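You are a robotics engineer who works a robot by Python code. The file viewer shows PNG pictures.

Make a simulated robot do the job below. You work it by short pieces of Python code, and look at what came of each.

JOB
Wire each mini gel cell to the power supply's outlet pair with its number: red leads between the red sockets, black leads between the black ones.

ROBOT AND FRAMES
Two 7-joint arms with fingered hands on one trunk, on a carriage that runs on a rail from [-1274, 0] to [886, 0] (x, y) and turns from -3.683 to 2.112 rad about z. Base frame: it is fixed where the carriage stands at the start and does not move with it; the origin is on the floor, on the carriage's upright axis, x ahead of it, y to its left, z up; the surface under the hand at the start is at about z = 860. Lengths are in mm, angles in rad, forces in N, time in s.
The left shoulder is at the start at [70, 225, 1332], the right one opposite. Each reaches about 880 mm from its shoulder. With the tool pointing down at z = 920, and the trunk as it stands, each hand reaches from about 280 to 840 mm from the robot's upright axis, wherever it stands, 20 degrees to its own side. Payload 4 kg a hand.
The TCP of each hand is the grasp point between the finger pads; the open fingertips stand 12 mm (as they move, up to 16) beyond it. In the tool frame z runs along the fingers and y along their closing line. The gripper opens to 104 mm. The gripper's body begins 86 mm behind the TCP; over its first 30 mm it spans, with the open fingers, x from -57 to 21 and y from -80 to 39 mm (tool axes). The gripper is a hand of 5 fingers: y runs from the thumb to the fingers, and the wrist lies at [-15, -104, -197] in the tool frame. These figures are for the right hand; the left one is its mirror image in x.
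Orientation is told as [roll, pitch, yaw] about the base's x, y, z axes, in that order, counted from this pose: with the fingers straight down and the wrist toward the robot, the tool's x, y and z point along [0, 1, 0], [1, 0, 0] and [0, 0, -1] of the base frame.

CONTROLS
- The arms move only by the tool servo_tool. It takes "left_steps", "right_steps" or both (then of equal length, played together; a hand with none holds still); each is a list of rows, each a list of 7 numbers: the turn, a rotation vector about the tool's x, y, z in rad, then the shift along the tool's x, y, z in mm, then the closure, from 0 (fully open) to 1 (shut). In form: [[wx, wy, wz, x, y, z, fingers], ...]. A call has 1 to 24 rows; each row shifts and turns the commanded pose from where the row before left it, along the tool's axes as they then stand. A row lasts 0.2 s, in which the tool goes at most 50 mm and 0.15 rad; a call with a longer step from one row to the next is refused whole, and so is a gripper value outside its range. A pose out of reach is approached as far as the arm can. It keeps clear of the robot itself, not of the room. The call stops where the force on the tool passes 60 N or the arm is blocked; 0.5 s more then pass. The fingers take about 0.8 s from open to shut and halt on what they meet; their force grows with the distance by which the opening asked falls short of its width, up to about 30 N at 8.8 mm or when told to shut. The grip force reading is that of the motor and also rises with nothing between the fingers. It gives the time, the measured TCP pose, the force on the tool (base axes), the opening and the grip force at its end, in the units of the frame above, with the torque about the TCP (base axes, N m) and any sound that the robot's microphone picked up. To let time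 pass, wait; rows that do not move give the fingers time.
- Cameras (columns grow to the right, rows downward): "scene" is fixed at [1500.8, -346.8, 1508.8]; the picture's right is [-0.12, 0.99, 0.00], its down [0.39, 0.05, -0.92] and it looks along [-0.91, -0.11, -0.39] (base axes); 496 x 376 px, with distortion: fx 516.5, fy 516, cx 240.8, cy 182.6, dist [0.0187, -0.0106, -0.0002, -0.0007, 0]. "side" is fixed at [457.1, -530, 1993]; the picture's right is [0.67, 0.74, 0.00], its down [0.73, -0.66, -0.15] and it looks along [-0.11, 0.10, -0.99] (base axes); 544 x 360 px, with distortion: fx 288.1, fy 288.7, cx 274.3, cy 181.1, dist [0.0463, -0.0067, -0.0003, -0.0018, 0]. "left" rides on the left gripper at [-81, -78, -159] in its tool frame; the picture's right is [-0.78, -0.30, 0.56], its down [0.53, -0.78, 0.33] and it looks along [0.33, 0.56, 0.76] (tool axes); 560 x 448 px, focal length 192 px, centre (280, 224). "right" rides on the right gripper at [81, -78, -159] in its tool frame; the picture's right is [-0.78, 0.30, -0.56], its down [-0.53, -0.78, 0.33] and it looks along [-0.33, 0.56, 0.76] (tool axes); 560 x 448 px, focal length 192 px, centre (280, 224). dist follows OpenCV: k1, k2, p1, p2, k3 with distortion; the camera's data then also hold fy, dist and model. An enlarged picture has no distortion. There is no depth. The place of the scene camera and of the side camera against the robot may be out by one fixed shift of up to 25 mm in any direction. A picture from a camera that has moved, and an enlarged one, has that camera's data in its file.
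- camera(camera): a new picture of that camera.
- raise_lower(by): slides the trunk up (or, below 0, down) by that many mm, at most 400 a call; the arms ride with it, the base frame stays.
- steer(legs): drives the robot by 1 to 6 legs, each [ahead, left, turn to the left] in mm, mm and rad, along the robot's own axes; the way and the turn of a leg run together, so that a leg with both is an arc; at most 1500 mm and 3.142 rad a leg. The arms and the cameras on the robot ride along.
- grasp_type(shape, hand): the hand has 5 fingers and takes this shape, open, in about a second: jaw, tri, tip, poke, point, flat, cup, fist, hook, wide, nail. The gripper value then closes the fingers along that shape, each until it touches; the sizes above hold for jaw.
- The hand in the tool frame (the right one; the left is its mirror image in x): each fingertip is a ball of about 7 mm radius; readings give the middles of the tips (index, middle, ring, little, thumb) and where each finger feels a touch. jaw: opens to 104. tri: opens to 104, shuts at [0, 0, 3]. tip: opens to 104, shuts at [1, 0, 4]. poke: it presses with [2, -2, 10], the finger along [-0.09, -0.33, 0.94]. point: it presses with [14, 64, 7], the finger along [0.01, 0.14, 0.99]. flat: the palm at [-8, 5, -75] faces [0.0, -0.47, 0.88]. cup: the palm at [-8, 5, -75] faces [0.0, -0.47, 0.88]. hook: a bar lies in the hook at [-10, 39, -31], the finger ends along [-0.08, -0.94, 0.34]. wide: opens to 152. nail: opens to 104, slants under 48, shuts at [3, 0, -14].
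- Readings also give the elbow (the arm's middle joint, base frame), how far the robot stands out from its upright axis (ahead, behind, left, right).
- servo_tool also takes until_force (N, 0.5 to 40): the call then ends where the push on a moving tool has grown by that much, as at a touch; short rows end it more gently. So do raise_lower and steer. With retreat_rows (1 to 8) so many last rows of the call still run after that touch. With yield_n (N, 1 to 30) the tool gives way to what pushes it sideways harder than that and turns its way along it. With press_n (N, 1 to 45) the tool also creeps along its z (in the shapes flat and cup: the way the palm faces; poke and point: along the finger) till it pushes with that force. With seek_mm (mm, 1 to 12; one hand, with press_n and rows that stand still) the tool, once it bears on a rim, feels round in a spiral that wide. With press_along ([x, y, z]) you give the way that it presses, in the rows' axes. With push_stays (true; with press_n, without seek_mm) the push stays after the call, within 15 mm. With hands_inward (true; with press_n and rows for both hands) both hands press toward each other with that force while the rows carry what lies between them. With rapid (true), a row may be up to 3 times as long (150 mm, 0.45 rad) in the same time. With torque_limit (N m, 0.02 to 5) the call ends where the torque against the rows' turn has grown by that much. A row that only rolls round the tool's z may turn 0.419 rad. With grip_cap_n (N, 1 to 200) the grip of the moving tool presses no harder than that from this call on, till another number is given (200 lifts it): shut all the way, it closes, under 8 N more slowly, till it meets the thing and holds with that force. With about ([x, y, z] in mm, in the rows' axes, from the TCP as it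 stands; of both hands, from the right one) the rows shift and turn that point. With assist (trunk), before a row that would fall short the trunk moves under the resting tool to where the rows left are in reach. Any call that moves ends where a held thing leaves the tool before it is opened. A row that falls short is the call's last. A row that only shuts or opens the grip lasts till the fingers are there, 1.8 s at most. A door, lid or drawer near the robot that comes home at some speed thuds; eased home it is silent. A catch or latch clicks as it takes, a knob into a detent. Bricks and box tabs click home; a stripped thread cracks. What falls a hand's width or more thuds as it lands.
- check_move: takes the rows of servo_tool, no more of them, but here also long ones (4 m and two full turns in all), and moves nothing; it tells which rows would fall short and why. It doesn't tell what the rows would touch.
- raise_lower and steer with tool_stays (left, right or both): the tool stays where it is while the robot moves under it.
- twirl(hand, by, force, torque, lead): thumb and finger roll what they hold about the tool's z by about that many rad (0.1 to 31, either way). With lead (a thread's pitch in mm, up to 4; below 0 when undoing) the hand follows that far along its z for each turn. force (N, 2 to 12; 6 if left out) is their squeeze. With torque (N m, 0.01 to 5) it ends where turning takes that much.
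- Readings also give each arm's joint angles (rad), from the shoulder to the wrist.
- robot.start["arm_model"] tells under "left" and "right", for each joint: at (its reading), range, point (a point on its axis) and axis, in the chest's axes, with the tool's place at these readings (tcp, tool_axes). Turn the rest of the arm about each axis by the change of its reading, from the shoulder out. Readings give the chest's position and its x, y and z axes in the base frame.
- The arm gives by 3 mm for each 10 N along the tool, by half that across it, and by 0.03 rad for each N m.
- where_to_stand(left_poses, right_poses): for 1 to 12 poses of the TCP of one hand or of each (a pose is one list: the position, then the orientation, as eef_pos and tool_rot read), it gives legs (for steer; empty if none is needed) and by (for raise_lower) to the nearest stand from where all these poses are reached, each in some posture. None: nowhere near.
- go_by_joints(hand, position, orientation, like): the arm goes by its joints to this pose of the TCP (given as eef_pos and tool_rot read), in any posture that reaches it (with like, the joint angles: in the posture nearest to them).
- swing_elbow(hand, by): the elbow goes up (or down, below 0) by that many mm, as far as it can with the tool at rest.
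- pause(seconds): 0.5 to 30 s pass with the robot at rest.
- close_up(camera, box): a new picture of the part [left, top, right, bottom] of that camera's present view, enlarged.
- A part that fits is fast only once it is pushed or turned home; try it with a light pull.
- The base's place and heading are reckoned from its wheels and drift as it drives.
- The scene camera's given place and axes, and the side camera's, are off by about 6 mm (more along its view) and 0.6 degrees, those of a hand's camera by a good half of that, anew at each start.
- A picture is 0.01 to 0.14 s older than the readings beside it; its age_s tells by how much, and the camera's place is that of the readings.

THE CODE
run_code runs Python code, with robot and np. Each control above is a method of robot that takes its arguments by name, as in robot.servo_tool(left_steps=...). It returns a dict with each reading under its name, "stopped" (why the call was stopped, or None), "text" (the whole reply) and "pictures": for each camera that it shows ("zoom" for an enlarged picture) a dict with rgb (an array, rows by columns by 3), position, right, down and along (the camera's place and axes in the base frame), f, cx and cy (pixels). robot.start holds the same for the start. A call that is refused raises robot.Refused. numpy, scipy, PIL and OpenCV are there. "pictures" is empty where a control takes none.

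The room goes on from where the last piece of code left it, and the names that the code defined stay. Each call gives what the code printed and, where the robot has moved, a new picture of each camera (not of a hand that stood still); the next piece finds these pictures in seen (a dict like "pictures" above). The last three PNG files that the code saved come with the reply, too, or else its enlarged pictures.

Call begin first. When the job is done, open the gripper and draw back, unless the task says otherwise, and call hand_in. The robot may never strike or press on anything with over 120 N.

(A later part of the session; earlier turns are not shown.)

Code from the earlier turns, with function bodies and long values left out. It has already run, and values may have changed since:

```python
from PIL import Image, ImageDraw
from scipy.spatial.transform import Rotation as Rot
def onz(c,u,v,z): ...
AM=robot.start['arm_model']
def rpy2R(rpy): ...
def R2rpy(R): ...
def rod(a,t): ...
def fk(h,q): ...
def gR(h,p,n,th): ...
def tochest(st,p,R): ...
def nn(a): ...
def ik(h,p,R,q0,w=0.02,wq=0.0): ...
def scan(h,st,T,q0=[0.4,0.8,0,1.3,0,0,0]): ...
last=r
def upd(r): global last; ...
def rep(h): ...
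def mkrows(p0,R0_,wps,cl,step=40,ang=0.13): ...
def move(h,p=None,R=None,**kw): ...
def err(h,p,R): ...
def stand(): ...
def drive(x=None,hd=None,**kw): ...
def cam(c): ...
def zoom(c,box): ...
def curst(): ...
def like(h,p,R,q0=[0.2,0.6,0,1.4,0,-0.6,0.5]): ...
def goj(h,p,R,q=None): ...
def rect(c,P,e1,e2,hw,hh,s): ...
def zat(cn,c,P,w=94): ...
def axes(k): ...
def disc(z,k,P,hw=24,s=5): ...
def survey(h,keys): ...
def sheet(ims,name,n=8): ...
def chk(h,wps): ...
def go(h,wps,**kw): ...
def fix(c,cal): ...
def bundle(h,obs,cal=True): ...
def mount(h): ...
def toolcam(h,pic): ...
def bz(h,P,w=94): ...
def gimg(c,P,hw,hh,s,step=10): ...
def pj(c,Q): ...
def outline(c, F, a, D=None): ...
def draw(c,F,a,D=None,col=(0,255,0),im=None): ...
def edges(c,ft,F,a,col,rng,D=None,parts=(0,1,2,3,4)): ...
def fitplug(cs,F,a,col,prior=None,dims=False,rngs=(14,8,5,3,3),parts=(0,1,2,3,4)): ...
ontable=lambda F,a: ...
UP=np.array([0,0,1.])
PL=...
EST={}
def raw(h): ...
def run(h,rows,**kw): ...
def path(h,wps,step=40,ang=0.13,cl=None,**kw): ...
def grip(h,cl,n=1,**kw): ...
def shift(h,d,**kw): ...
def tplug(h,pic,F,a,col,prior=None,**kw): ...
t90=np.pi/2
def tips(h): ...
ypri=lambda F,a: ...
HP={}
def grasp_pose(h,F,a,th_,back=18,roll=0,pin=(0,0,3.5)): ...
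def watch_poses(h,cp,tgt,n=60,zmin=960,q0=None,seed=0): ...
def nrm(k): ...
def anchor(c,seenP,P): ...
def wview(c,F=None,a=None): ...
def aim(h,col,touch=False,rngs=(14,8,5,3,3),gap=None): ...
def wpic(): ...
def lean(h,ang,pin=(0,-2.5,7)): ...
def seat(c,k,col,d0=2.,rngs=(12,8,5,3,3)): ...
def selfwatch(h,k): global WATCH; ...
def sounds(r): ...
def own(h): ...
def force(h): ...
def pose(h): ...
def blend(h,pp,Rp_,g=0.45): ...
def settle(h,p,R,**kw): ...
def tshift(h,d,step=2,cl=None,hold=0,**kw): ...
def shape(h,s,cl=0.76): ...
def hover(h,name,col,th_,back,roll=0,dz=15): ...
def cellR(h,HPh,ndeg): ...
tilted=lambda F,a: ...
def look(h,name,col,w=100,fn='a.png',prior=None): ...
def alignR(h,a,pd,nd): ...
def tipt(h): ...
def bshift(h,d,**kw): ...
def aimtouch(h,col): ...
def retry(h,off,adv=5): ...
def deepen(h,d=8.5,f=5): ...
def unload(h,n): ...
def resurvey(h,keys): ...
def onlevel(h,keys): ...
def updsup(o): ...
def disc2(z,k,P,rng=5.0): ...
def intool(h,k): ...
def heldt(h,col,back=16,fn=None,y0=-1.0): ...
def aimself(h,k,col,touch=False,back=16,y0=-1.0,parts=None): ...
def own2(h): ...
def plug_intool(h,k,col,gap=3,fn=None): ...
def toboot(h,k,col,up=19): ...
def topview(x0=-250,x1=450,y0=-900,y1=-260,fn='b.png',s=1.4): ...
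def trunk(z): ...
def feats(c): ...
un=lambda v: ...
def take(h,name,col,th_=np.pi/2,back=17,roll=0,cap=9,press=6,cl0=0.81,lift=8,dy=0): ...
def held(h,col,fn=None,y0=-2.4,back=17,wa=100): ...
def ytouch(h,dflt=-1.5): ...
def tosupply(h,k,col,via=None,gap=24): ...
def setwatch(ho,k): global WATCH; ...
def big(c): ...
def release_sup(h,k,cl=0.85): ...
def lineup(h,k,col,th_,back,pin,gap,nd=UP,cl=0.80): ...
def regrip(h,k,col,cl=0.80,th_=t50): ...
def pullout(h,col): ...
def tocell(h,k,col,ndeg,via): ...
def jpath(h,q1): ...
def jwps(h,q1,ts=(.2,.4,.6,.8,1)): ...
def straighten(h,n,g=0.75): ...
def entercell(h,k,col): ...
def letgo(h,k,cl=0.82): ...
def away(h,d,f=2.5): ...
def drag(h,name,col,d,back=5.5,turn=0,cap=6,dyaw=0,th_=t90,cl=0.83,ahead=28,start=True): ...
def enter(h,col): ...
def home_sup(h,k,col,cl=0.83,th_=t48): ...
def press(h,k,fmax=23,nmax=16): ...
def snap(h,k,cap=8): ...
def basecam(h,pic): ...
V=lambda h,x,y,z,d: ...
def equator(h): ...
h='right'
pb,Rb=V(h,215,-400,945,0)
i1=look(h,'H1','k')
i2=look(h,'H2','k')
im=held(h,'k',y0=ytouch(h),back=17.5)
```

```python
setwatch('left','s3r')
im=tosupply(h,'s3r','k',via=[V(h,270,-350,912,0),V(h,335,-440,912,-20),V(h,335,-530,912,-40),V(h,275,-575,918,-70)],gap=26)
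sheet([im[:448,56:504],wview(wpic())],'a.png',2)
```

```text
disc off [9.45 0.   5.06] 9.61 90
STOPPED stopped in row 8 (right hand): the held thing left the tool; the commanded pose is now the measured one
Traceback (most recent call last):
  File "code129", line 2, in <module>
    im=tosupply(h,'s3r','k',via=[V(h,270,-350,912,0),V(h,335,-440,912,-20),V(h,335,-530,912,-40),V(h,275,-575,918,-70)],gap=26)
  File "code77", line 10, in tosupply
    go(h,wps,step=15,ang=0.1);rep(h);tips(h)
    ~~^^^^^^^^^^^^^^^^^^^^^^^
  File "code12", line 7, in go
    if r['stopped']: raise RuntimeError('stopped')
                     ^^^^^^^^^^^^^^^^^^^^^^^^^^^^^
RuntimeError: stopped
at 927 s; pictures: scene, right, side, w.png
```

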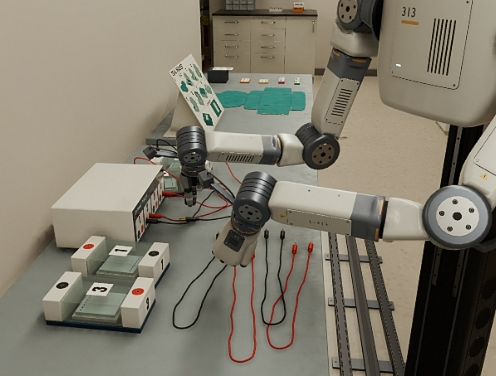

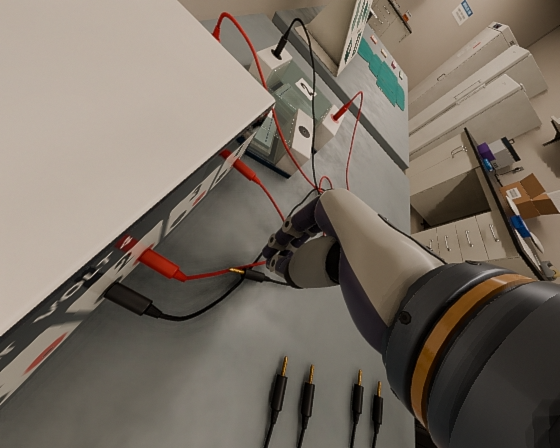

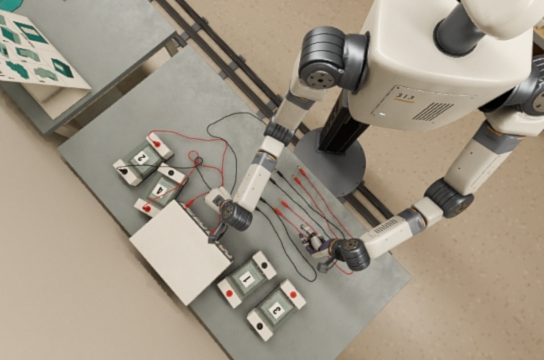

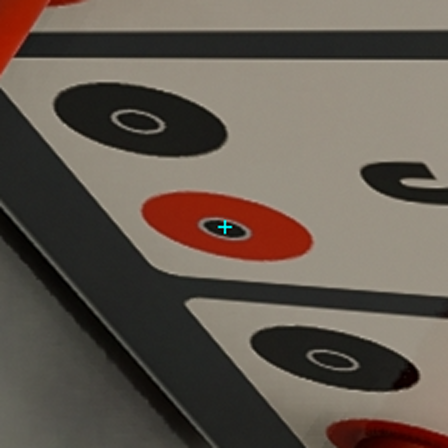

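```python
rep(h);print(sounds(last))
grip(h,0.8,2)
go(h,[V(h,262,-555,950,-70)],step=12)
c=bz(h,np.array([265,-600,865.5]),150)
Image.fromarray(c['rgb']).save('a.png')
gimg(c,np.array([265,-600,865.5]),70,60,6).save('b.png')
topview(fn='c.png')
```

```text
right pos [256.4, -611.4, 917.3] rot [0.024, -0.003, -3.019] F [0.1, -0.2, -0.5] w 0.0 gf 10.3 q [ 0.1   0.21  0.28  1.57 -0.48 -1.85  1.71] stop stopped in row 8 (right hand): the held thing left the tool; the commanded pose is now the measured one
[]
at 934 s; pictures: scene, right, side, a.png, b.png, c.png
```

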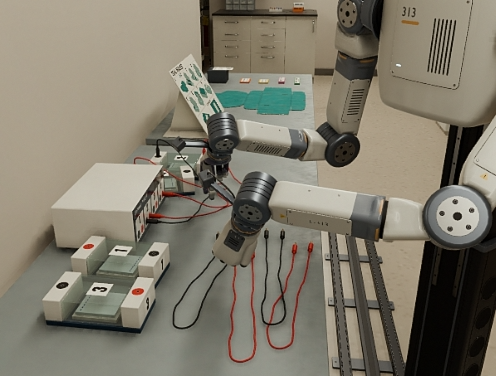

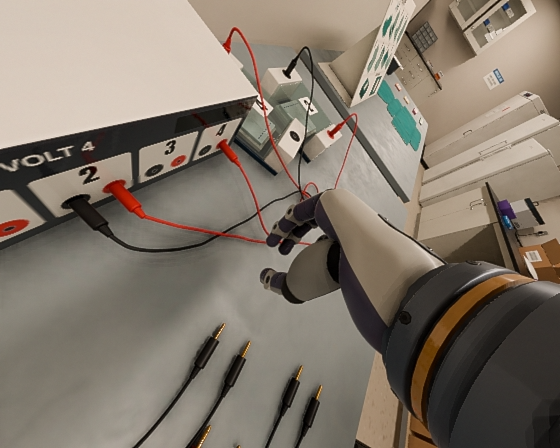

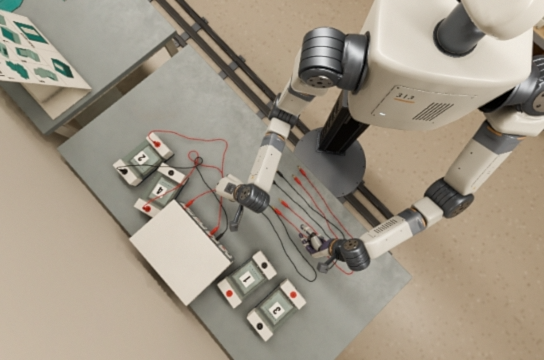

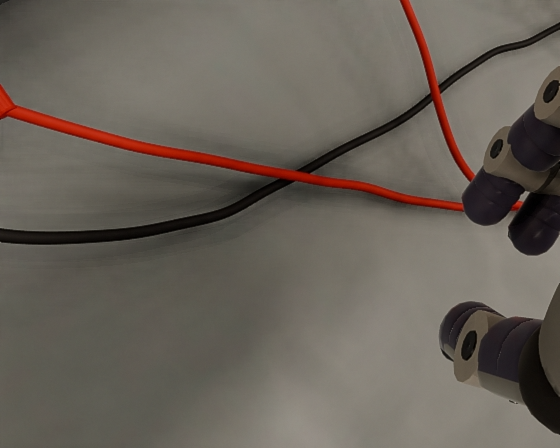

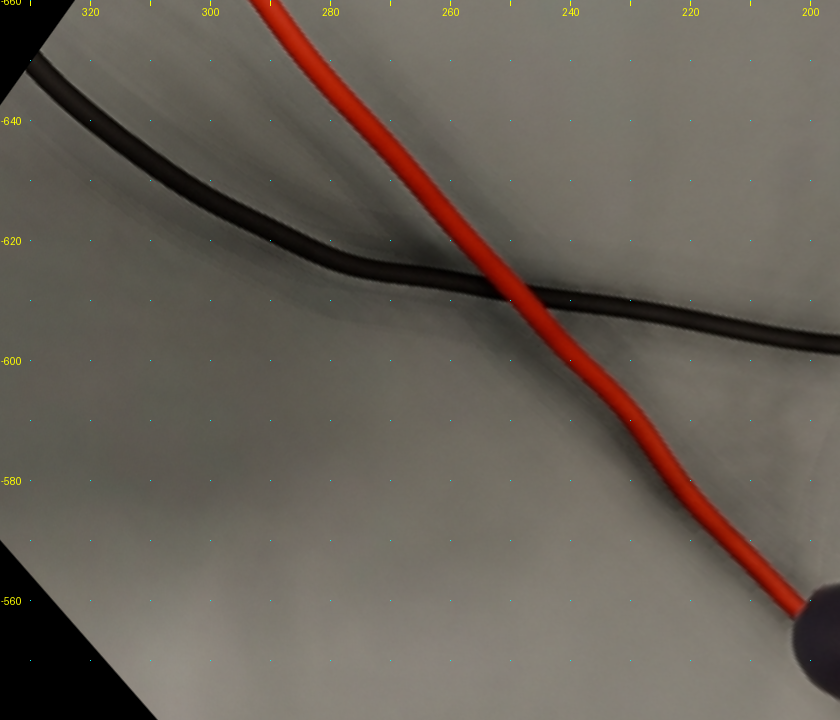

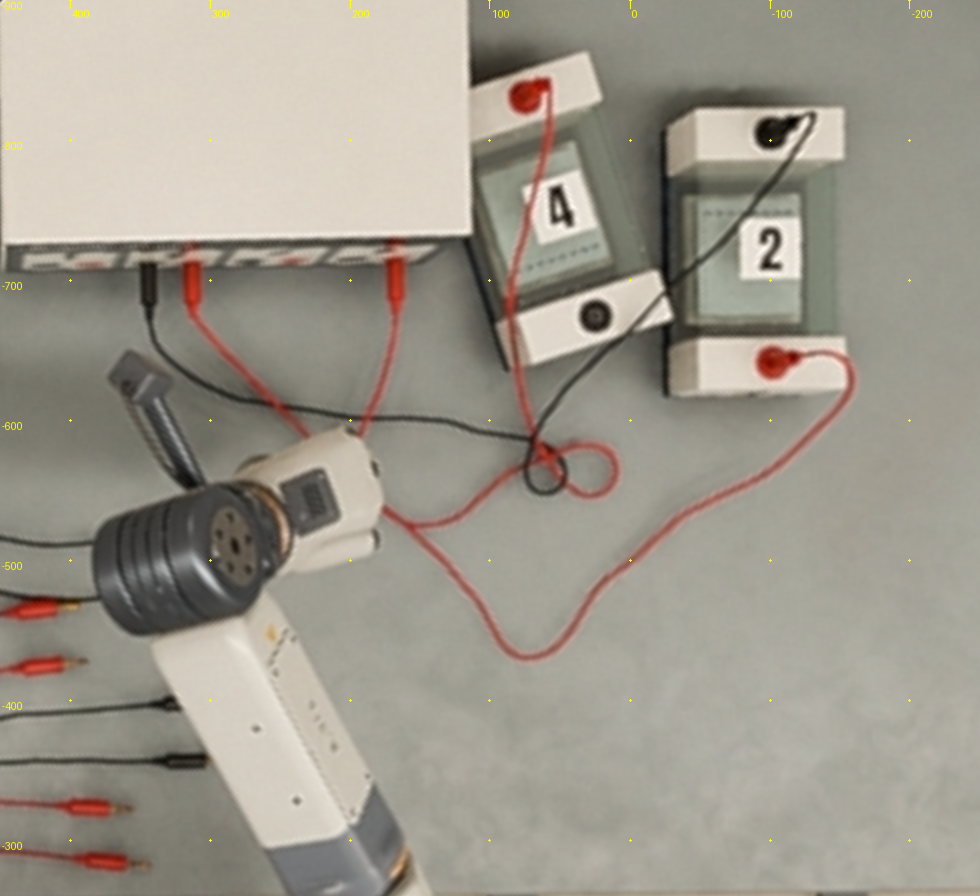

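```python
print(last['text'])
z1=zoom('side',[180,40,360,160]);z2=zoom('scene',[270,130,430,250]);z3=zoom('scene',[290,220,496,376])
Image.fromarray(z1['rgb']).save('a.png');Image.fromarray(z2['rgb']).save('b.png');Image.fromarray(z3['rgb']).save('c.png')
```

```text
time_s: 934.4
left_eef_pos: [534.9, -456.1, 964.5]
left_tool_rot: [-0.733, 0.898, -0.886]
left_wrist_force: [1.1, 0.2, -0.2]
left_ft_torque: [0.02, 0.01, -0.03]
left_gripper_width: 29.6
left_finger_force: 0.0
left_shape: tip
left_fingertips: [[0.8, 22.7, 3.9], [8.8, -4.0, -47.1], [24.7, -7.4, -55.0], [35.7, -7.6, -62.2], [0.5, -23.4, 3.1]]
left_joint angles: [0.628, 0.019, -1.0, 1.236, 0.96, -1.21, 1.374]
left_elbow: [738.9, -83.2, 1145.2]
right_eef_pos: [260.6, -555.1, 950.6]
right_tool_rot: [-0.001, -0.002, -2.788]
right_wrist_force: [0.4, -1.2, 0.3]
right_ft_torque: [0.04, -0.01, 0.03]
right_gripper_width: 20.4
right_finger_force: 0.0
right_shape: tri
right_fingertips: [[9.3, 17.7, 4.7], [-8.0, 18.0, 3.8], [-24.8, -6.3, -55.0], [-37.2, -7.7, -62.5], [-0.6, -18.9, 3.2]]
right_joint angles: [-0.087, 0.201, 0.22, 1.901, -0.454, -1.901, 1.532]
right_elbow: [199.8, -229.7, 1079.5]
right joints allow a turn about the tool's z of: [2.793, -2.094]
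trunk travel left (down, up): [-905.0, 35.0]
robot x, y, heading: [397.8, 0.8, -0.898]
stands out: [541.0, 1276.0, 634.0, 1557.0]
chest position: [396.5, -0.7, 1410.9]
chest axes: [[0.6229, -0.7823, 0.0002], [0.7823, 0.6229, -0.0001], [0.0, 0.0002, 1.0]]
at 934 s; pictures: a.png, b.png, c.png
```

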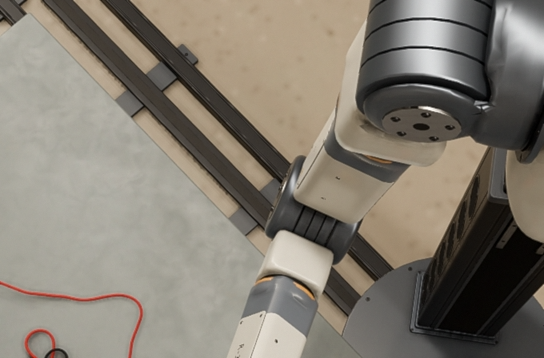

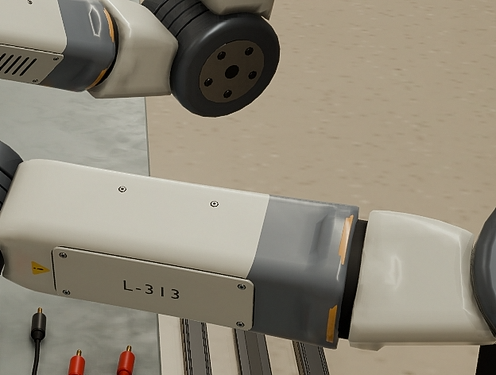

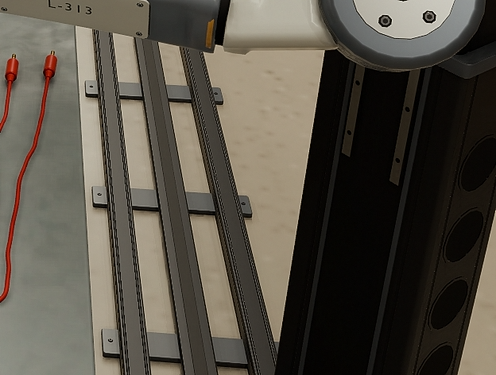

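```python
wps=[V(h,200,-460,985,-30),V(h,60,-335,985,0)]
print(chk(h,wps)['text'])
go(h,wps,step=25,ang=0.1);rep(h)
c=bz(h,np.array([150,-200,0]),200)
Image.fromarray(c['rgb']).save('a.png')
```

```text
every row is in reach
right fingertips at the last pose, as now bent (base frame): [[70.0, -353.0, 982.0], [53.0, -353.0, 982.0], [36.0, -328.0, 1041.0], [24.0, -327.0, 1048.0], [61.0, -316.0, 983.0]]
right pos [61.4, -334.2, 985.8] rot [0.001, 0.002, -1.573] F [0.0, -0.4, -0.6] w 20.4 gf 0.1 q [-1.16 -0.19  0.94  2.27  0.95 -0.73 -0.25] stop None
at 938 s; pictures: scene, right, side, a.png
```

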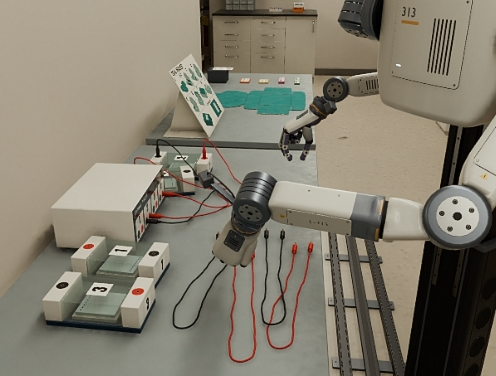

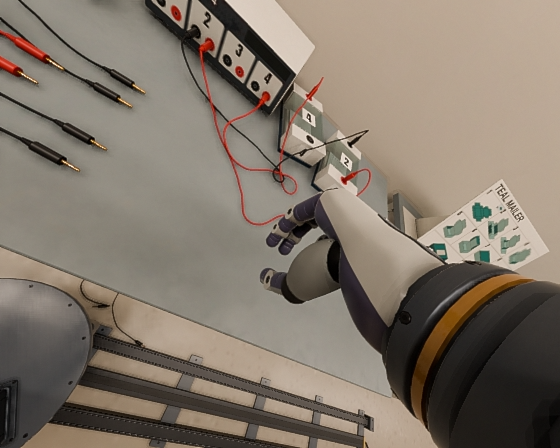

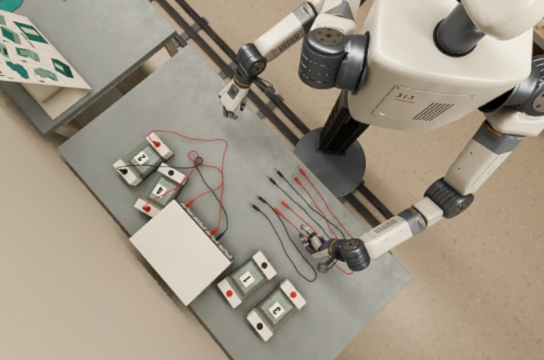

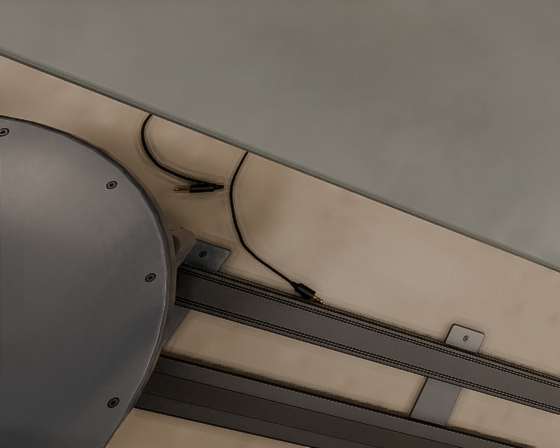

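```python
c0=basecam(h,cam(h));print(c0['position'])
for u,v in((200,188),(310,293),(150,117),(245,153),(232,215)):print(onz(c,u,v,6))
print('rail',onz(c,400,325,20),onz(c,400,365,20),onz(c,300,392,20),'base',onz(c,175,290,60),onz(c,100,150,60))
print('edge',onz(c,0,57,860),onz(c,559,263,860))
P1=onz(c,200,188,6);P2=onz(c,310,293,6)
z1=bz(h,P1,60);z2=bz(h,P2,60)
sheet([z1['rgb'],z2['rgb']],'a.png',2)
gimg(c,np.array([150,-200,6]),220,150,2,50).save('b.png')
m=robot.start['arm_model'];print(AM['right']['P'],AM['right']['Rg'],AM['right']['at'],AM['right']['tcp'])
print(robot.start['text'])
```

```text
[ 140.41 -254.04 1152.02]
[ 275.89 -210.29    6.  ]
[  60.83 -132.36    6.  ]
[ 389.73 -270.96    6.  ]
[ 256.64 -271.99    6.  ]
[ 217.8  -192.25    6.  ]
rail [ -83.72 -129.91   20.  ] [-113.24  -82.78   20.  ] [  0.49 -23.19  20.  ] base [215.29 -98.01  60.  ] [ 395.73 -214.57   60.  ]
edge [ 251.52 -258.86  860.  ] [  26.98 -263.22  860.  ]
[[  70.  -155.     0. ]
 [  70.  -225.     0. ]
 [  63.7 -282.    84.4]
 [  61.8 -428.1  273.3]
 [ 122.1 -458.3  193.7]
 [ 234.5 -486.1    9.5]
 [ 267.6 -486.   -34.5]] [[-1.15  2.97]
 [-0.4   2.57]
 [-2.57  2.57]
 [ 0.03  2.51]
 [-2.86  2.86]
 [-2.01  2.01]
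 [-3.    3.  ]] [0.07418, 2.54905, -0.9238, 2.29284, 1.18438, 0.16127, 0.92118] [339.0, -471.0, -187.8]
time_s: 0.0
left_eef_pos: [582.1, -99.6, 1185.4]
left_tool_rot: [0.001, -0.001, 0.002]
left_wrist_force: [-0.1, 0.2, 0.5]
left_ft_torque: [0.02, -0.02, 0.0]
left_gripper_width: 103.6
left_finger_force: 0.0
left_shape: jaw
left_fingertips: [[-5.3, 58.5, 2.8], [10.8, 59.8, 3.5], [27.5, 60.1, -0.6], [43.0, 57.4, -19.6], [0.3, -59.1, 2.6]]
left_joint angles: [1.381, 0.007, -1.187, 1.482, 0.688, -1.752, 1.218]
left_elbow: [407.3, 209.5, 1274.0]
right_eef_pos: [340.0, -471.5, 1144.1]
right_tool_rot: [-0.001, -0.001, 0.0]
right_wrist_force: [-1.0, -0.6, -0.4]
right_ft_torque: [0.02, -0.02, 0.0]
right_gripper_width: 103.5
right_finger_force: 0.0
right_shape: jaw
right_fingertips: [[6.3, 58.4, 3.3], [-10.8, 59.4, 3.9], [-28.1, 59.2, -0.1], [-43.0, 57.5, -19.1], [0.7, -58.7, 1.8]]
right_joint angles: [0.073, 2.55, -0.923, 2.293, 1.185, 0.161, 0.922]
right_elbow: [59.2, -429.0, 1605.0]
trunk travel left (down, up): [-827.0, 113.0]
robot x, y, heading: [-0.9, 0.3, 0.0]
stands out: [1106.0, 1494.0, 287.0, 539.0]
chest position: [1.8, 0.7, 1332.2]
chest axes: [[1.0, 0.0, 0.0], [0.0, 1.0, 0.0], [0.0, 0.0, 1.0]]
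at 938 s; pictures: a.png, b.png
```

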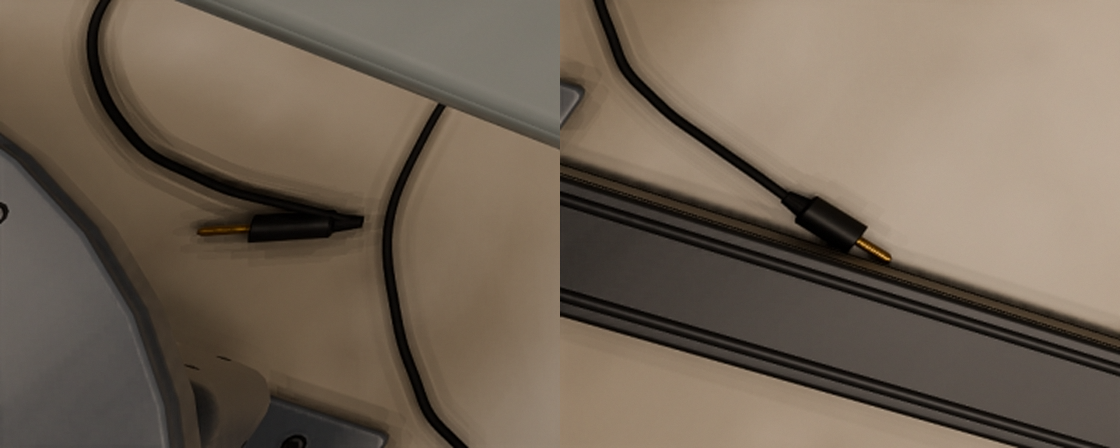

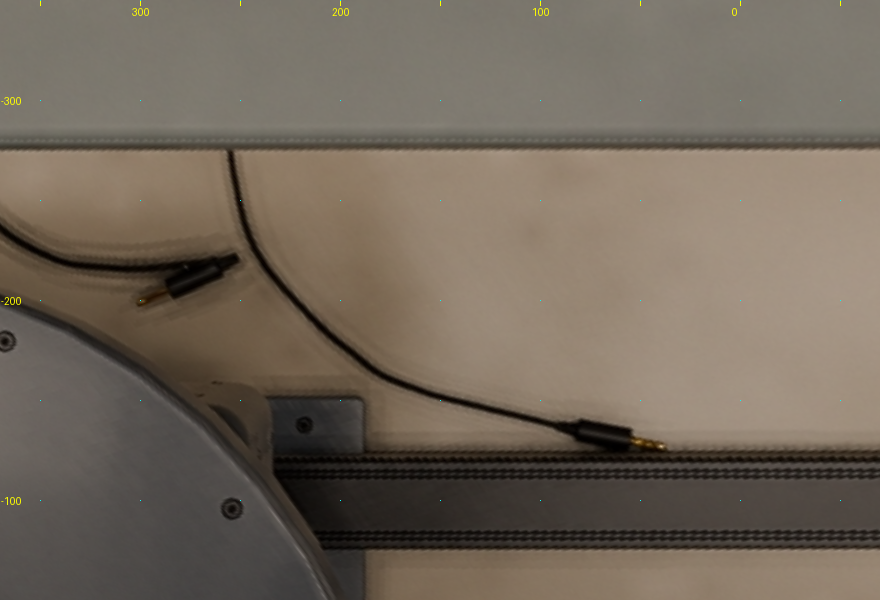

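```python
PL['H1']=(np.array([286,-205,6.]),un([.9,.42,0]))
pg,Rg=grasp_pose('right',*PL['H1'],t90,back=17.5,pin=(0,-0.7,3.5));print(pg)
for x0 in(600,680,760):
  for z0 in (660,740):
    scan('right',(x0,-1.57,z0),{'pick':(pg,Rg),'up':(pg+[0,110,150],Rg)},q0=[-0.3,0.4,0,1.0,0,-0.3,0])
print(robot.where_to_stand(right_poses=[[*map(float,pg),*map(float,R2rpy(Rg))]])['text'][:600])
```

```text
[ 270.44 -213.03    9.5 ]
(600, -1.57, 660)
  pick       [-0.37  1.04 -0.89  1.62 -1.15 -0.27  1.94] 0.0 0.78 [ 90. -15. 482.]
  up         [-1.02 -0.15  0.69  2.15  1.21 -1.06 -1.4 ] 0.001 0.13 [412. 210. 469.]
(600, -1.57, 740)
  pick       [-0.21  0.84 -1.03  1.24  1.36  0.27 -0.58] 0.0 0.95 [133. -31. 503.]
  up         [-0.27  1.3  -1.43  1.89  1.83  0.71 -0.96] 0.0 0.63 [ 53. -44. 633.]
(680, -1.57, 660)
  pick       [-0.16  1.18 -1.19  1.47  1.39  0.35 -0.42] 0.0 0.99 [148. -54. 513.]
  up         [-0.83 -0.07  0.94  1.99  1.27 -1.3  -1.47] 0.0 0.32 [463. 174. 423.]
(680, -1.57, 740)
  pick       [-0.42  0.26  0.41  1.07  1.45 -0.74 -1.78] 0.0 0.66 [360.  46. 434.]
  up         [-0.78 -0.02  0.82  1.74  1.28 -1.13 -1.62] 0.0 0.37 [446. 161. 490.]
(760, -1.57, 660)
  pick       [-0.12  1.2  -1.22  1.25  0.88  0.45  0.15] 0.0 1.03 [224. -60. 521.]
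  up         [-0.72  0.09  1.08  1.78  1.31 -1.42 -1.52] 0.0 0.43 [487. 146. 401.]
(760, -1.57, 740)
  pick       [-0.1   0.89 -1.08  0.78  0.41  0.55  0.48] 0.0 0.75 [282. -57. 512.]
  up         [-0.25  1.43 -1.45  1.53  1.28  0.73 -0.22] 0.0 0.9 [201. -56. 674.]
legs: [[37.6, 47.7, 0.0]]
by: -700.0
at 938 s; pictures: scene, side
```

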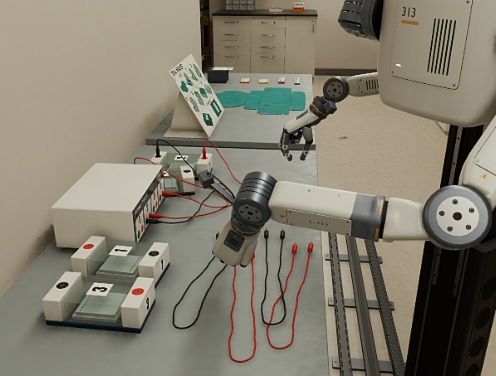

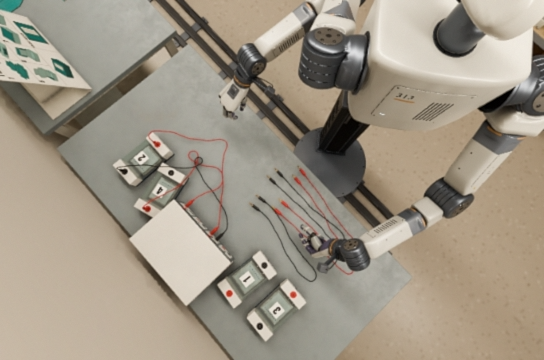

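```python
STAND_R=stand()
p,R=pose('left');go('left',[(p+[0,0,90],R)],step=25)
p,R=pose('right');go('right',[(p+[0,-15,30],R)],step=25)
drive(x=680);drive(hd=-1.57);EST.clear()
rep('left');rep('right');print(last['left_elbow'],last['right_elbow'],last['stands out'],last['chest position'])
```

```text
stand [676.5, 3.0, -0.897] None
stand [673.7, -0.4, -1.572] None
left pos [505.0, -443.9, 1055.1] rot [-0.733, 0.896, -1.551] F [0.7, 0.4, 0.0] w 29.6 gf 0.0 q [ 0.7   0.04 -0.95  1.45  0.98 -1.4   1.53] stop None
right pos [196.4, -67.7, 1017.4] rot [0.001, 0.004, -2.24] F [-0.7, -0.3, 0.7] w 20.4 gf 0.0 q [-1.17 -0.14  1.    2.33  0.94 -0.81 -0.15] stop None
[900.9, -298.9, 1160.1] [483.7, 235.7, 1268.0] [537.0, 317.0, 430.0, 2171.0] [676.0, 0.0, 1410.7]
at 945 s; pictures: scene, right, left, side
```

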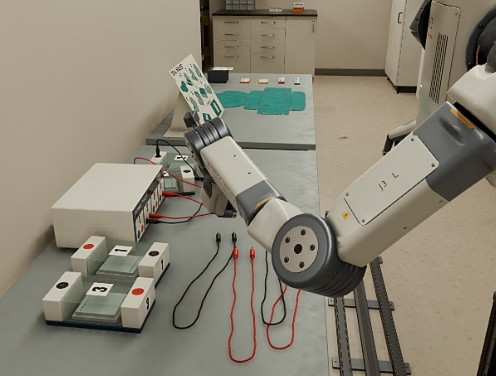

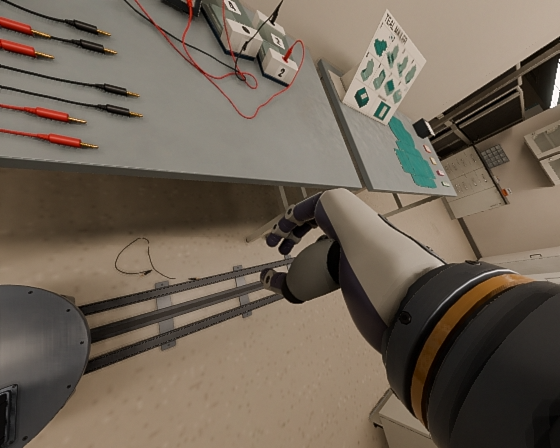

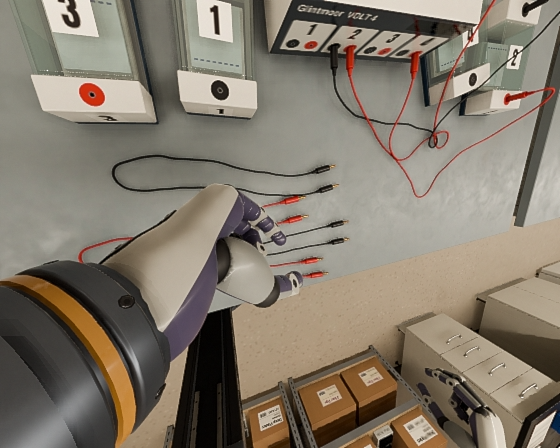

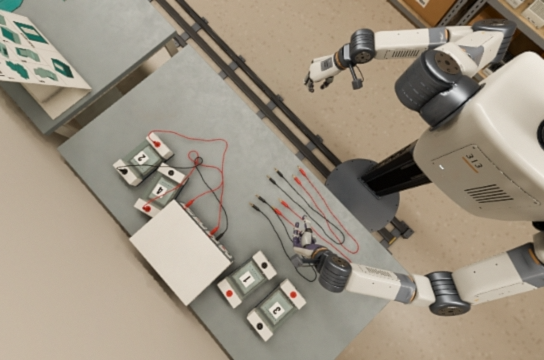

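```python
cs=seen['side']
for uv in((400,8),(430,22),(470,22),(520,30)):print(uv,[onz(cs,*uv,z).round() for z in(0,400,900)])
cr=basecam('right',seen['right']);print('cab',onz(cr,372,417,0),onz(cr,400,385,800),'leg',onz(cr,248,240,0))
cl_=basecam('left',seen['left']);print([onz(cl_,*uv,0).round() for uv in((238,386),(290,378),(373,346),(402,325))])
HP['left']=(np.array([-17.,0,5]),np.array([-1.,0,0]))
pl=np.array([1200,-90,1080.]);Rl=rpy2R([0,0,-0.6])
ql=like('left',pl,Rl,last['left_joint angles']);jpath('left',ql)
print(chk('left',jwps('left',ql))['text'])
```

```text
(400, 8) [array([-106., 1264.,    0.]), array([  7., 904., 400.]), array([148., 454., 900.])]
(430, 22) [array([ 126., 1344.,   -0.]), array([192., 968., 400.]), array([276., 498., 900.])]
(470, 22) [array([ 327., 1554.,   -0.]), array([ 353., 1136.,  400.]), array([386., 613., 900.])]
(520, 30) [array([ 617., 1765.,    0.]), array([ 585., 1304.,  400.]), array([545., 728., 900.])]
cab [-987.1  1127.55    0.  ] [-261.64  337.1   800.  ] leg [-310.36 -311.34    0.  ]
[array([ 665., 1091.,    0.]), array([ 232., 1220.,    0.]), array([-652., 1231.,    0.]), array([-1009.,  1105.,     0.])]
ik [ 0.67  2.34 -2.1   2.45 -0.46 -0.69  2.54] 0.001 0.07 elbow [1156.   80. 1581.]
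  tcp [ 502. -444. 1056.] cam [ 550. -529. 1224.] pin [-0.73 -0.54  0.42] elb [ 899. -297. 1158.]
  tcp [ 718. -492.  941.] cam [ 708. -523. 1133.] pin [-0.74 -0.61  0.28] elb [1049. -271. 1179.]
  tcp [ 937. -460.  906.] cam [ 871. -460. 1090.] pin [-0.75 -0.64  0.17] elb [1169. -204. 1250.]
  tcp [1107. -357.  932.] cam [1007. -350. 1099.] pin [-0.75 -0.66  0.07] elb [1235. -111. 1355.]
  tcp [1198. -217.  999.] cam [1084. -221. 1157.] pin [-0.69 -0.72 -0.  ] elb [1230.   -9. 1474.]
  tcp [1200.  -90. 1080.] cam [1090. -113. 1239.] pin [-0.56 -0.83 -0.  ] elb [1156.   80. 1581.]
every row is in reach
left fingertips at the last pose, as now bent (base frame): [[1218.0, -104.0, 1077.0], [1201.0, -82.0, 1128.0], [1207.0, -67.0, 1136.0], [1213.0, -57.0, 1143.0], [1180.0, -78.0, 1078.0]]
at 945 s; pictures: scene, side
```

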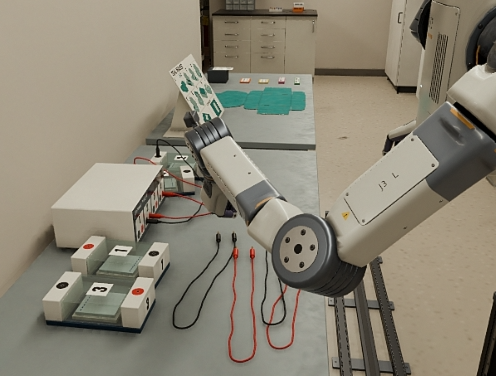

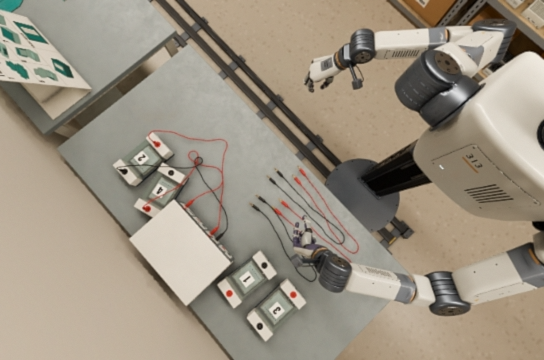

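```python
pl=np.array([1350,-40,1090.]);Rl=rpy2R([0,-0.6,0.1])
ql=like('left',pl,Rl,[0,0.9,0,1.4,0,0,0])
p,R=pose('left')
sl=lambda R0_,R1,t:R0_@Rot.from_rotvec(Rot.from_matrix(R0_.T@R1).as_rotvec()*t).as_matrix()
wps=[([800,-520,1090],sl(R,Rl,.33)),([1150,-420,1090],sl(R,Rl,.67)),(pl,Rl)]
t=chk('left',wps)['text'];print(t)
if t.startswith('every'):
    go('left',wps,step=35,ang=0.12);rep('left');print(last['left_elbow'],last['stands out'])
```

```text
ik [-0.54 -0.12  1.24  2.21 -0.3  -0.87  0.81] 0.0 0.28 elbow [ 877.  101. 1117.]
every row is in reach
left fingertips at the last pose, as now bent (base frame): [[1370.0, -40.0, 1100.0], [1318.0, -36.0, 1127.0], [1310.0, -20.0, 1132.0], [1304.0, -10.0, 1137.0], [1332.0, -43.0, 1075.0]]
left pos [1349.3, -41.9, 1090.7] rot [-0.005, -0.601, 0.094] F [-0.8, -0.2, -0.1] w 29.6 gf 0.0 q [ 0.55  1.97 -2.05  2.21 -0.06 -1.55  3.02] stop None
[1223.1, -1.2, 1501.0] [228.0, 318.0, 704.0, 2171.0]
at 953 s; pictures: scene, left, side
```

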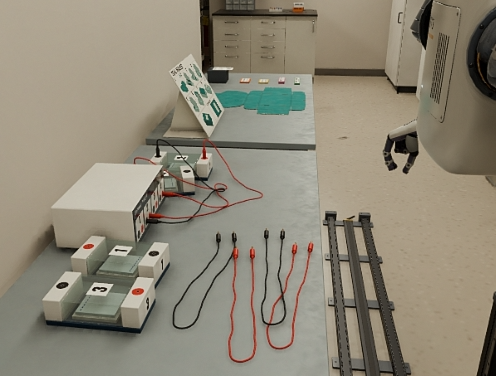

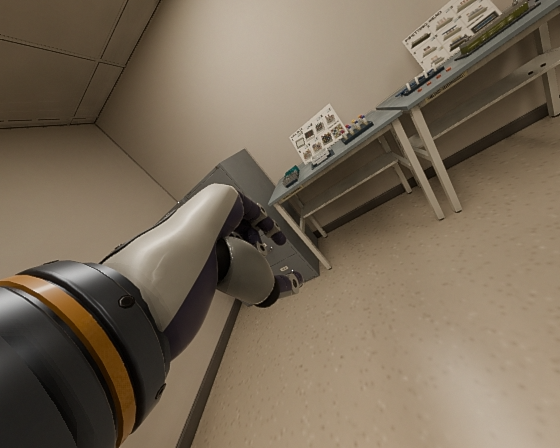

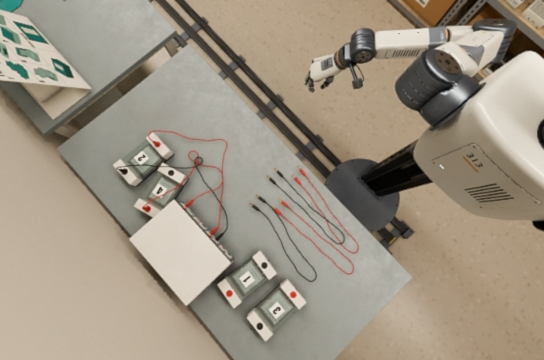

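```python
h='right'
t=chk(h,[([255,-75,860],Rg)])['text'];print(t)
go(h,[([255,-75,860],Rg)],step=25,ang=0.1);rep(h);print(last['right_elbow'],last['stands out'])
if last['stands out'][0]<235:
    upd(robot.raise_lower(by=-300));EST.clear();rep(h);print(last['chest position'],last['stands out'],last['stopped'])
```

```text
every row is in reach
right fingertips at the last pose, as now bent (base frame): [[270.0, -89.0, 856.0], [255.0, -96.0, 856.0], [229.0, -80.0, 915.0], [217.0, -84.0, 922.0], [246.0, -59.0, 857.0]]
right pos [253.4, -77.7, 859.7] rot [-0.003, 0.001, -1.127] F [-0.2, 0.4, 0.4] w 20.4 gf 0.0 q [-1.05  0.17  0.67  1.8   1.54 -0.9  -1.59] stop None
[378.9, 211.8, 1228.5] [228.0, 286.0, 704.0, 2171.0]
right pos [254.4, -77.3, 560.9] rot [-0.003, 0.001, -1.128] F [-0.9, -0.2, -0.2] w 20.4 gf 0.1 q [-1.04  0.17  0.67  1.78  1.54 -0.9  -1.59] stop None
[677.0, 0.4, 1113.1] [228.0, 285.0, 704.0, 2171.0] None
at 960 s; pictures: scene, right, left, side
```

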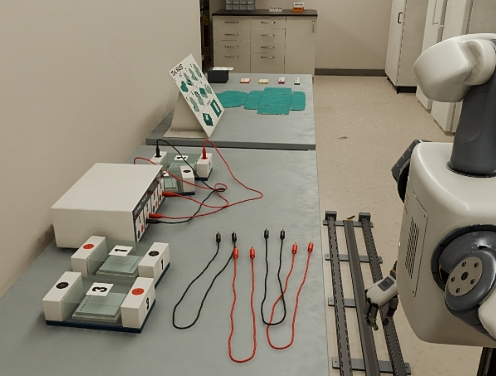

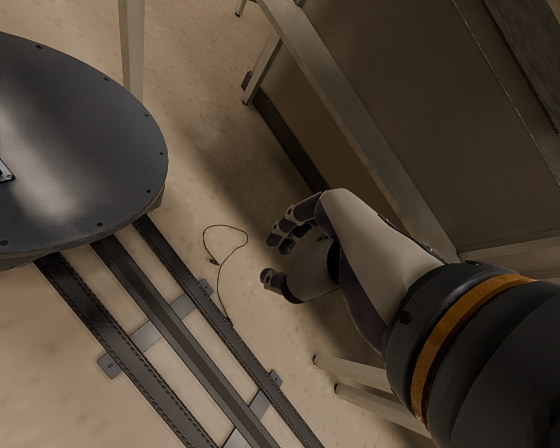

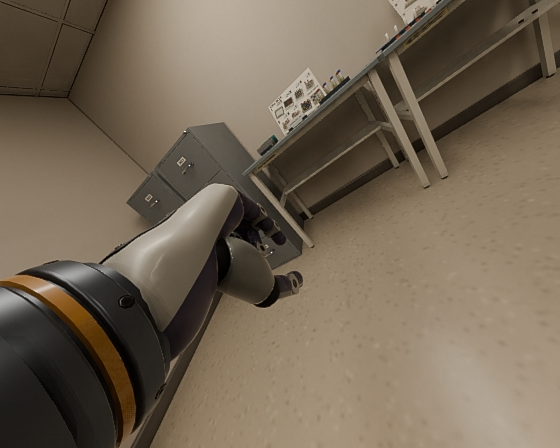

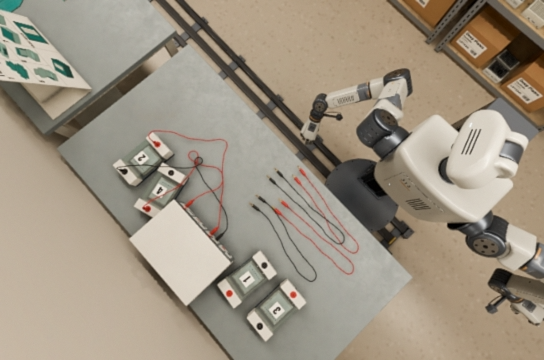

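```python
upd(robot.raise_lower(by=-200));print(last['chest position'],last['stopped'])
if not last['stopped']: upd(robot.raise_lower(by=-190))
EST.clear();rep(h);print(last['chest position'],last['stands out'],last['stopped'],last['right_elbow'])
c=bz(h,np.array([275,-215,6]),120)
Image.fromarray(c['rgb']).save('a.png');gimg(c,np.array([280,-215,6]),80,60,6).save('b.png')
```

```text
[676.6, -0.2, 911.9] None
right pos [253.4, -76.5, 170.5] rot [-0.003, 0.001, -1.128] F [-0.5, -0.2, 0.4] w 20.4 gf 0.0 q [-1.04  0.17  0.67  1.79  1.54 -0.9  -1.59] stop None
[676.5, 0.5, 720.0] [228.0, 285.0, 704.0, 2171.0] None [381.3, 208.0, 542.4]
at 966 s; pictures: scene, right, left, side, a.png, b.png
```

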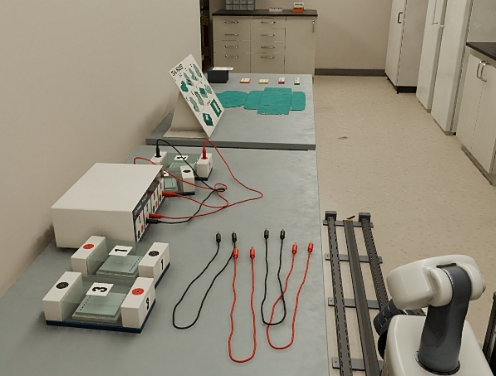

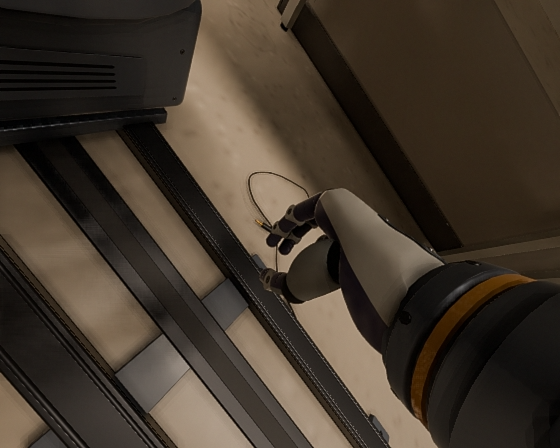

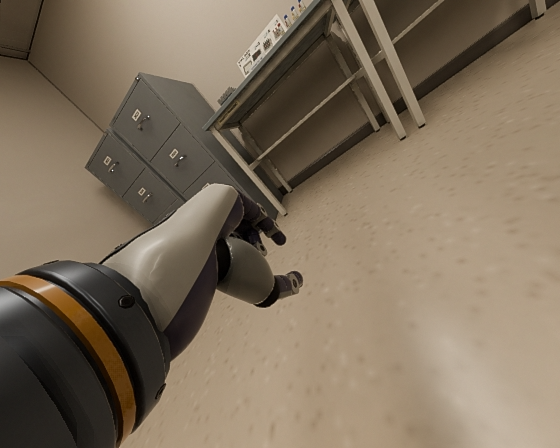

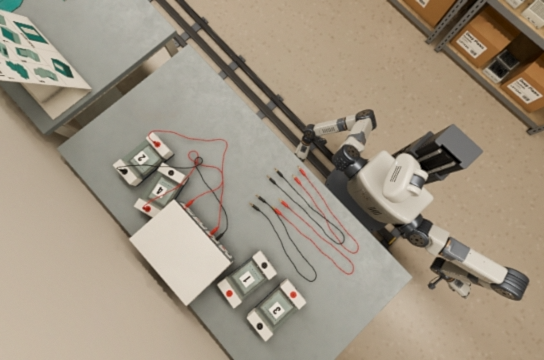

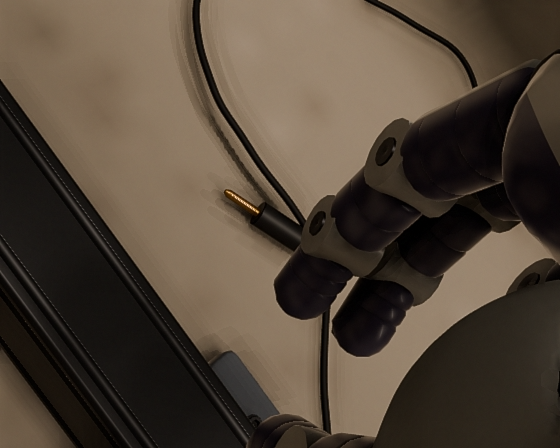

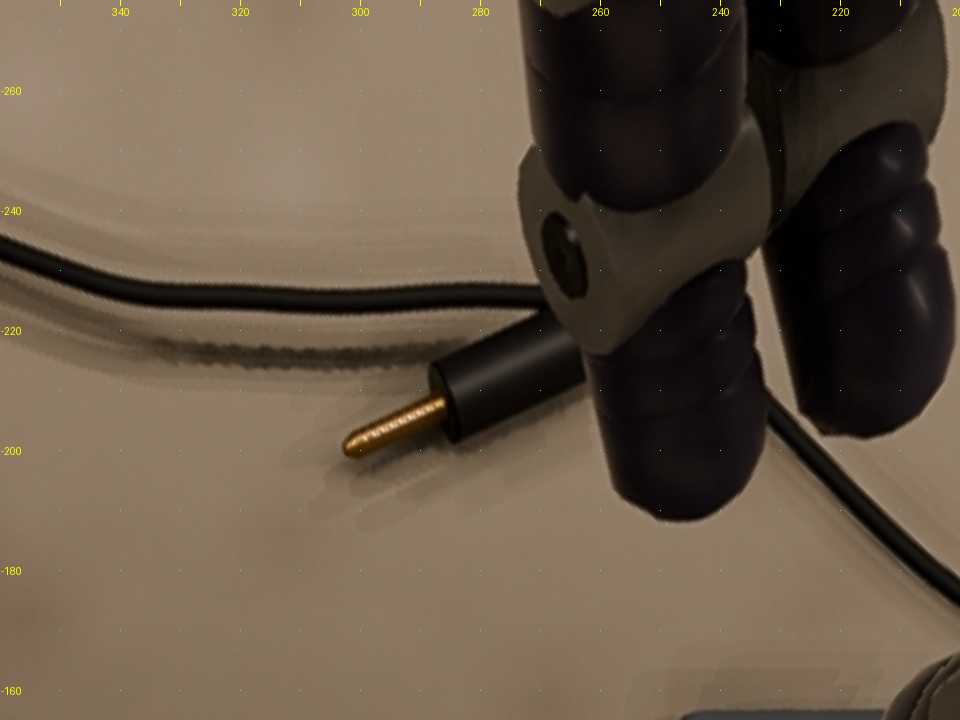

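```python
cA=basecam(h,cam(h))
go(h,[([245,-215,150],Rg),([240,-222,75],Rg)],step=20);rep(h)
c=bz(h,np.array([275,-215,6]),110);cB=basecam(h,cam(h))
Image.fromarray(c['rgb']).save('a.png');gimg(c,np.array([280,-215,6]),80,60,6).save('b.png')
```

```text
right pos [240.6, -223.6, 72.5] rot [0.0, 0.0, -1.14] F [-0.2, 0.0, 0.5] w 20.4 gf 0.1 q [-0.59  0.33  0.44  1.42  1.36 -0.81 -1.45] stop None
at 969 s; pictures: scene, right, side, a.png, b.png
```

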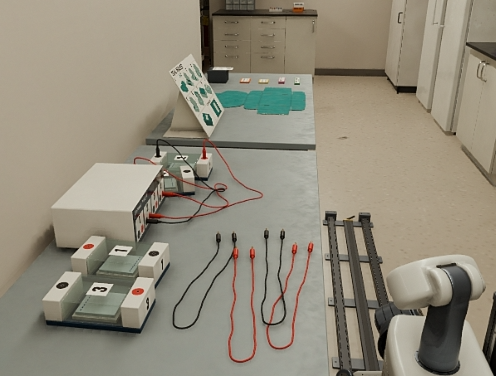

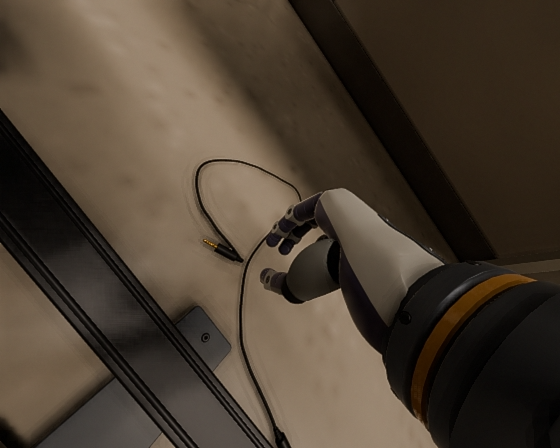

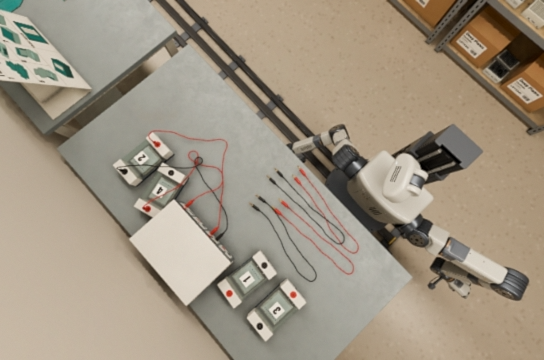

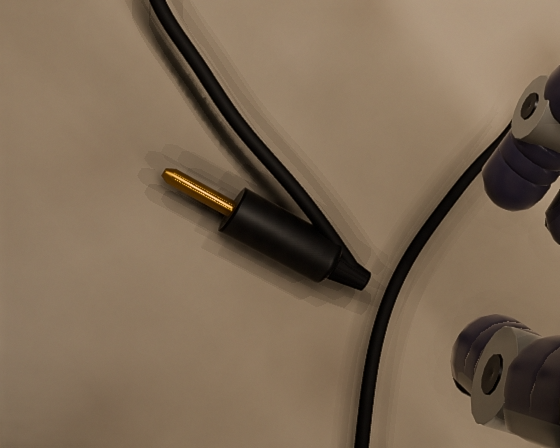

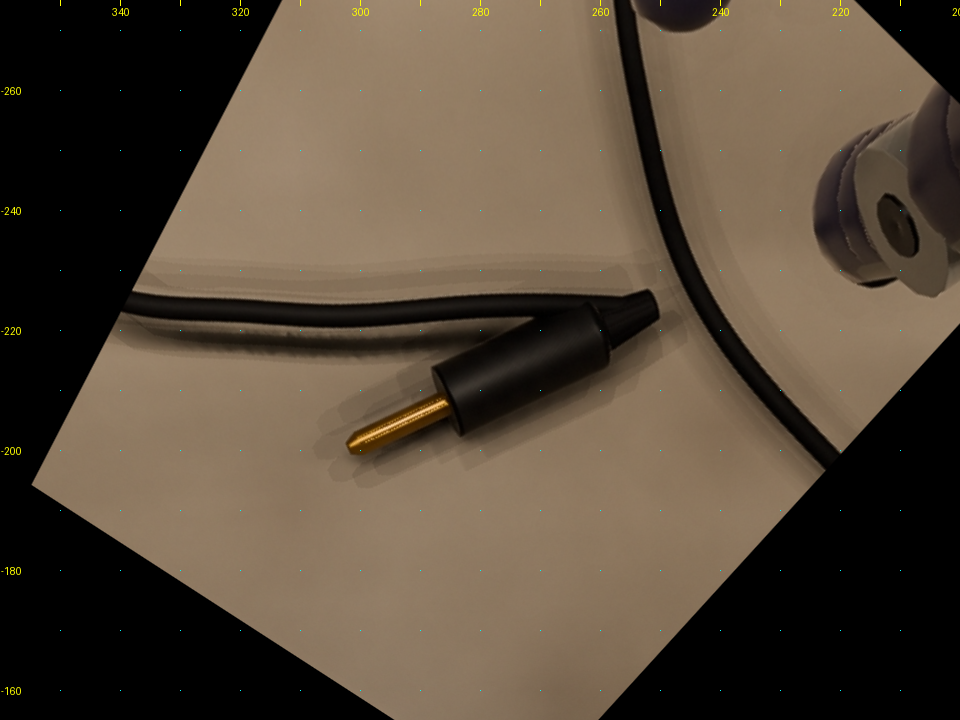

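```python
R0x=gR(h,[1,0,0],UP,t90)
go(h,[([328,-203,60],R0x),([328,-203,24],R0x)],step=12,cl=0.93)
r=bshift(h,[0,0,-16],step=1.4,until_force=2.5);rep(h);tips(h);ims=[own(h)]
bshift(h,[0,0,1.5],step=1.5)
r=bshift(h,[-28,-62,0],step=4,until_force=3);rep(h);ims.append(own(h))
bshift(h,[0,4,30],step=6)
go(h,[([250,-222,70],Rg)],step=20,cl=0.8)
c=bz(h,np.array([275,-215,6]),130);sheet(ims,'a.png',2);gimg(c,np.array([280,-225,6]),80,60,6).save('b.png')
```

```text
right pos [327.6, -202.7, 11.5] rot [0.003, -0.001, -1.57] F [0.4, 0.0, 0.7] w 8.2 gf 0.0 q [-0.65  0.24  0.12  1.4   1.06 -0.21 -0.84] stop stopped in row 12 (right hand): the force on the tool changed by as much as was asked; the commanded pose now lies on the row's line, as far along as the tool got
  tips [9.3, 9.9, 3.0] [-9.5, 11.3, 4.7] [0.1, -10.9, 2.6] touch [None, None, None, None, [4.1, -14.5, 11.8]]
right pos [298.4, -265.3, 13.0] rot [0.003, -0.001, -1.57] F [-0.7, 0.5, -0.4] w 6.3 gf 0.0 q [-0.5   0.27  0.17  1.33  0.98 -0.33 -0.77] stop None
at 983 s; pictures: scene, right, side, a.png, b.png
```

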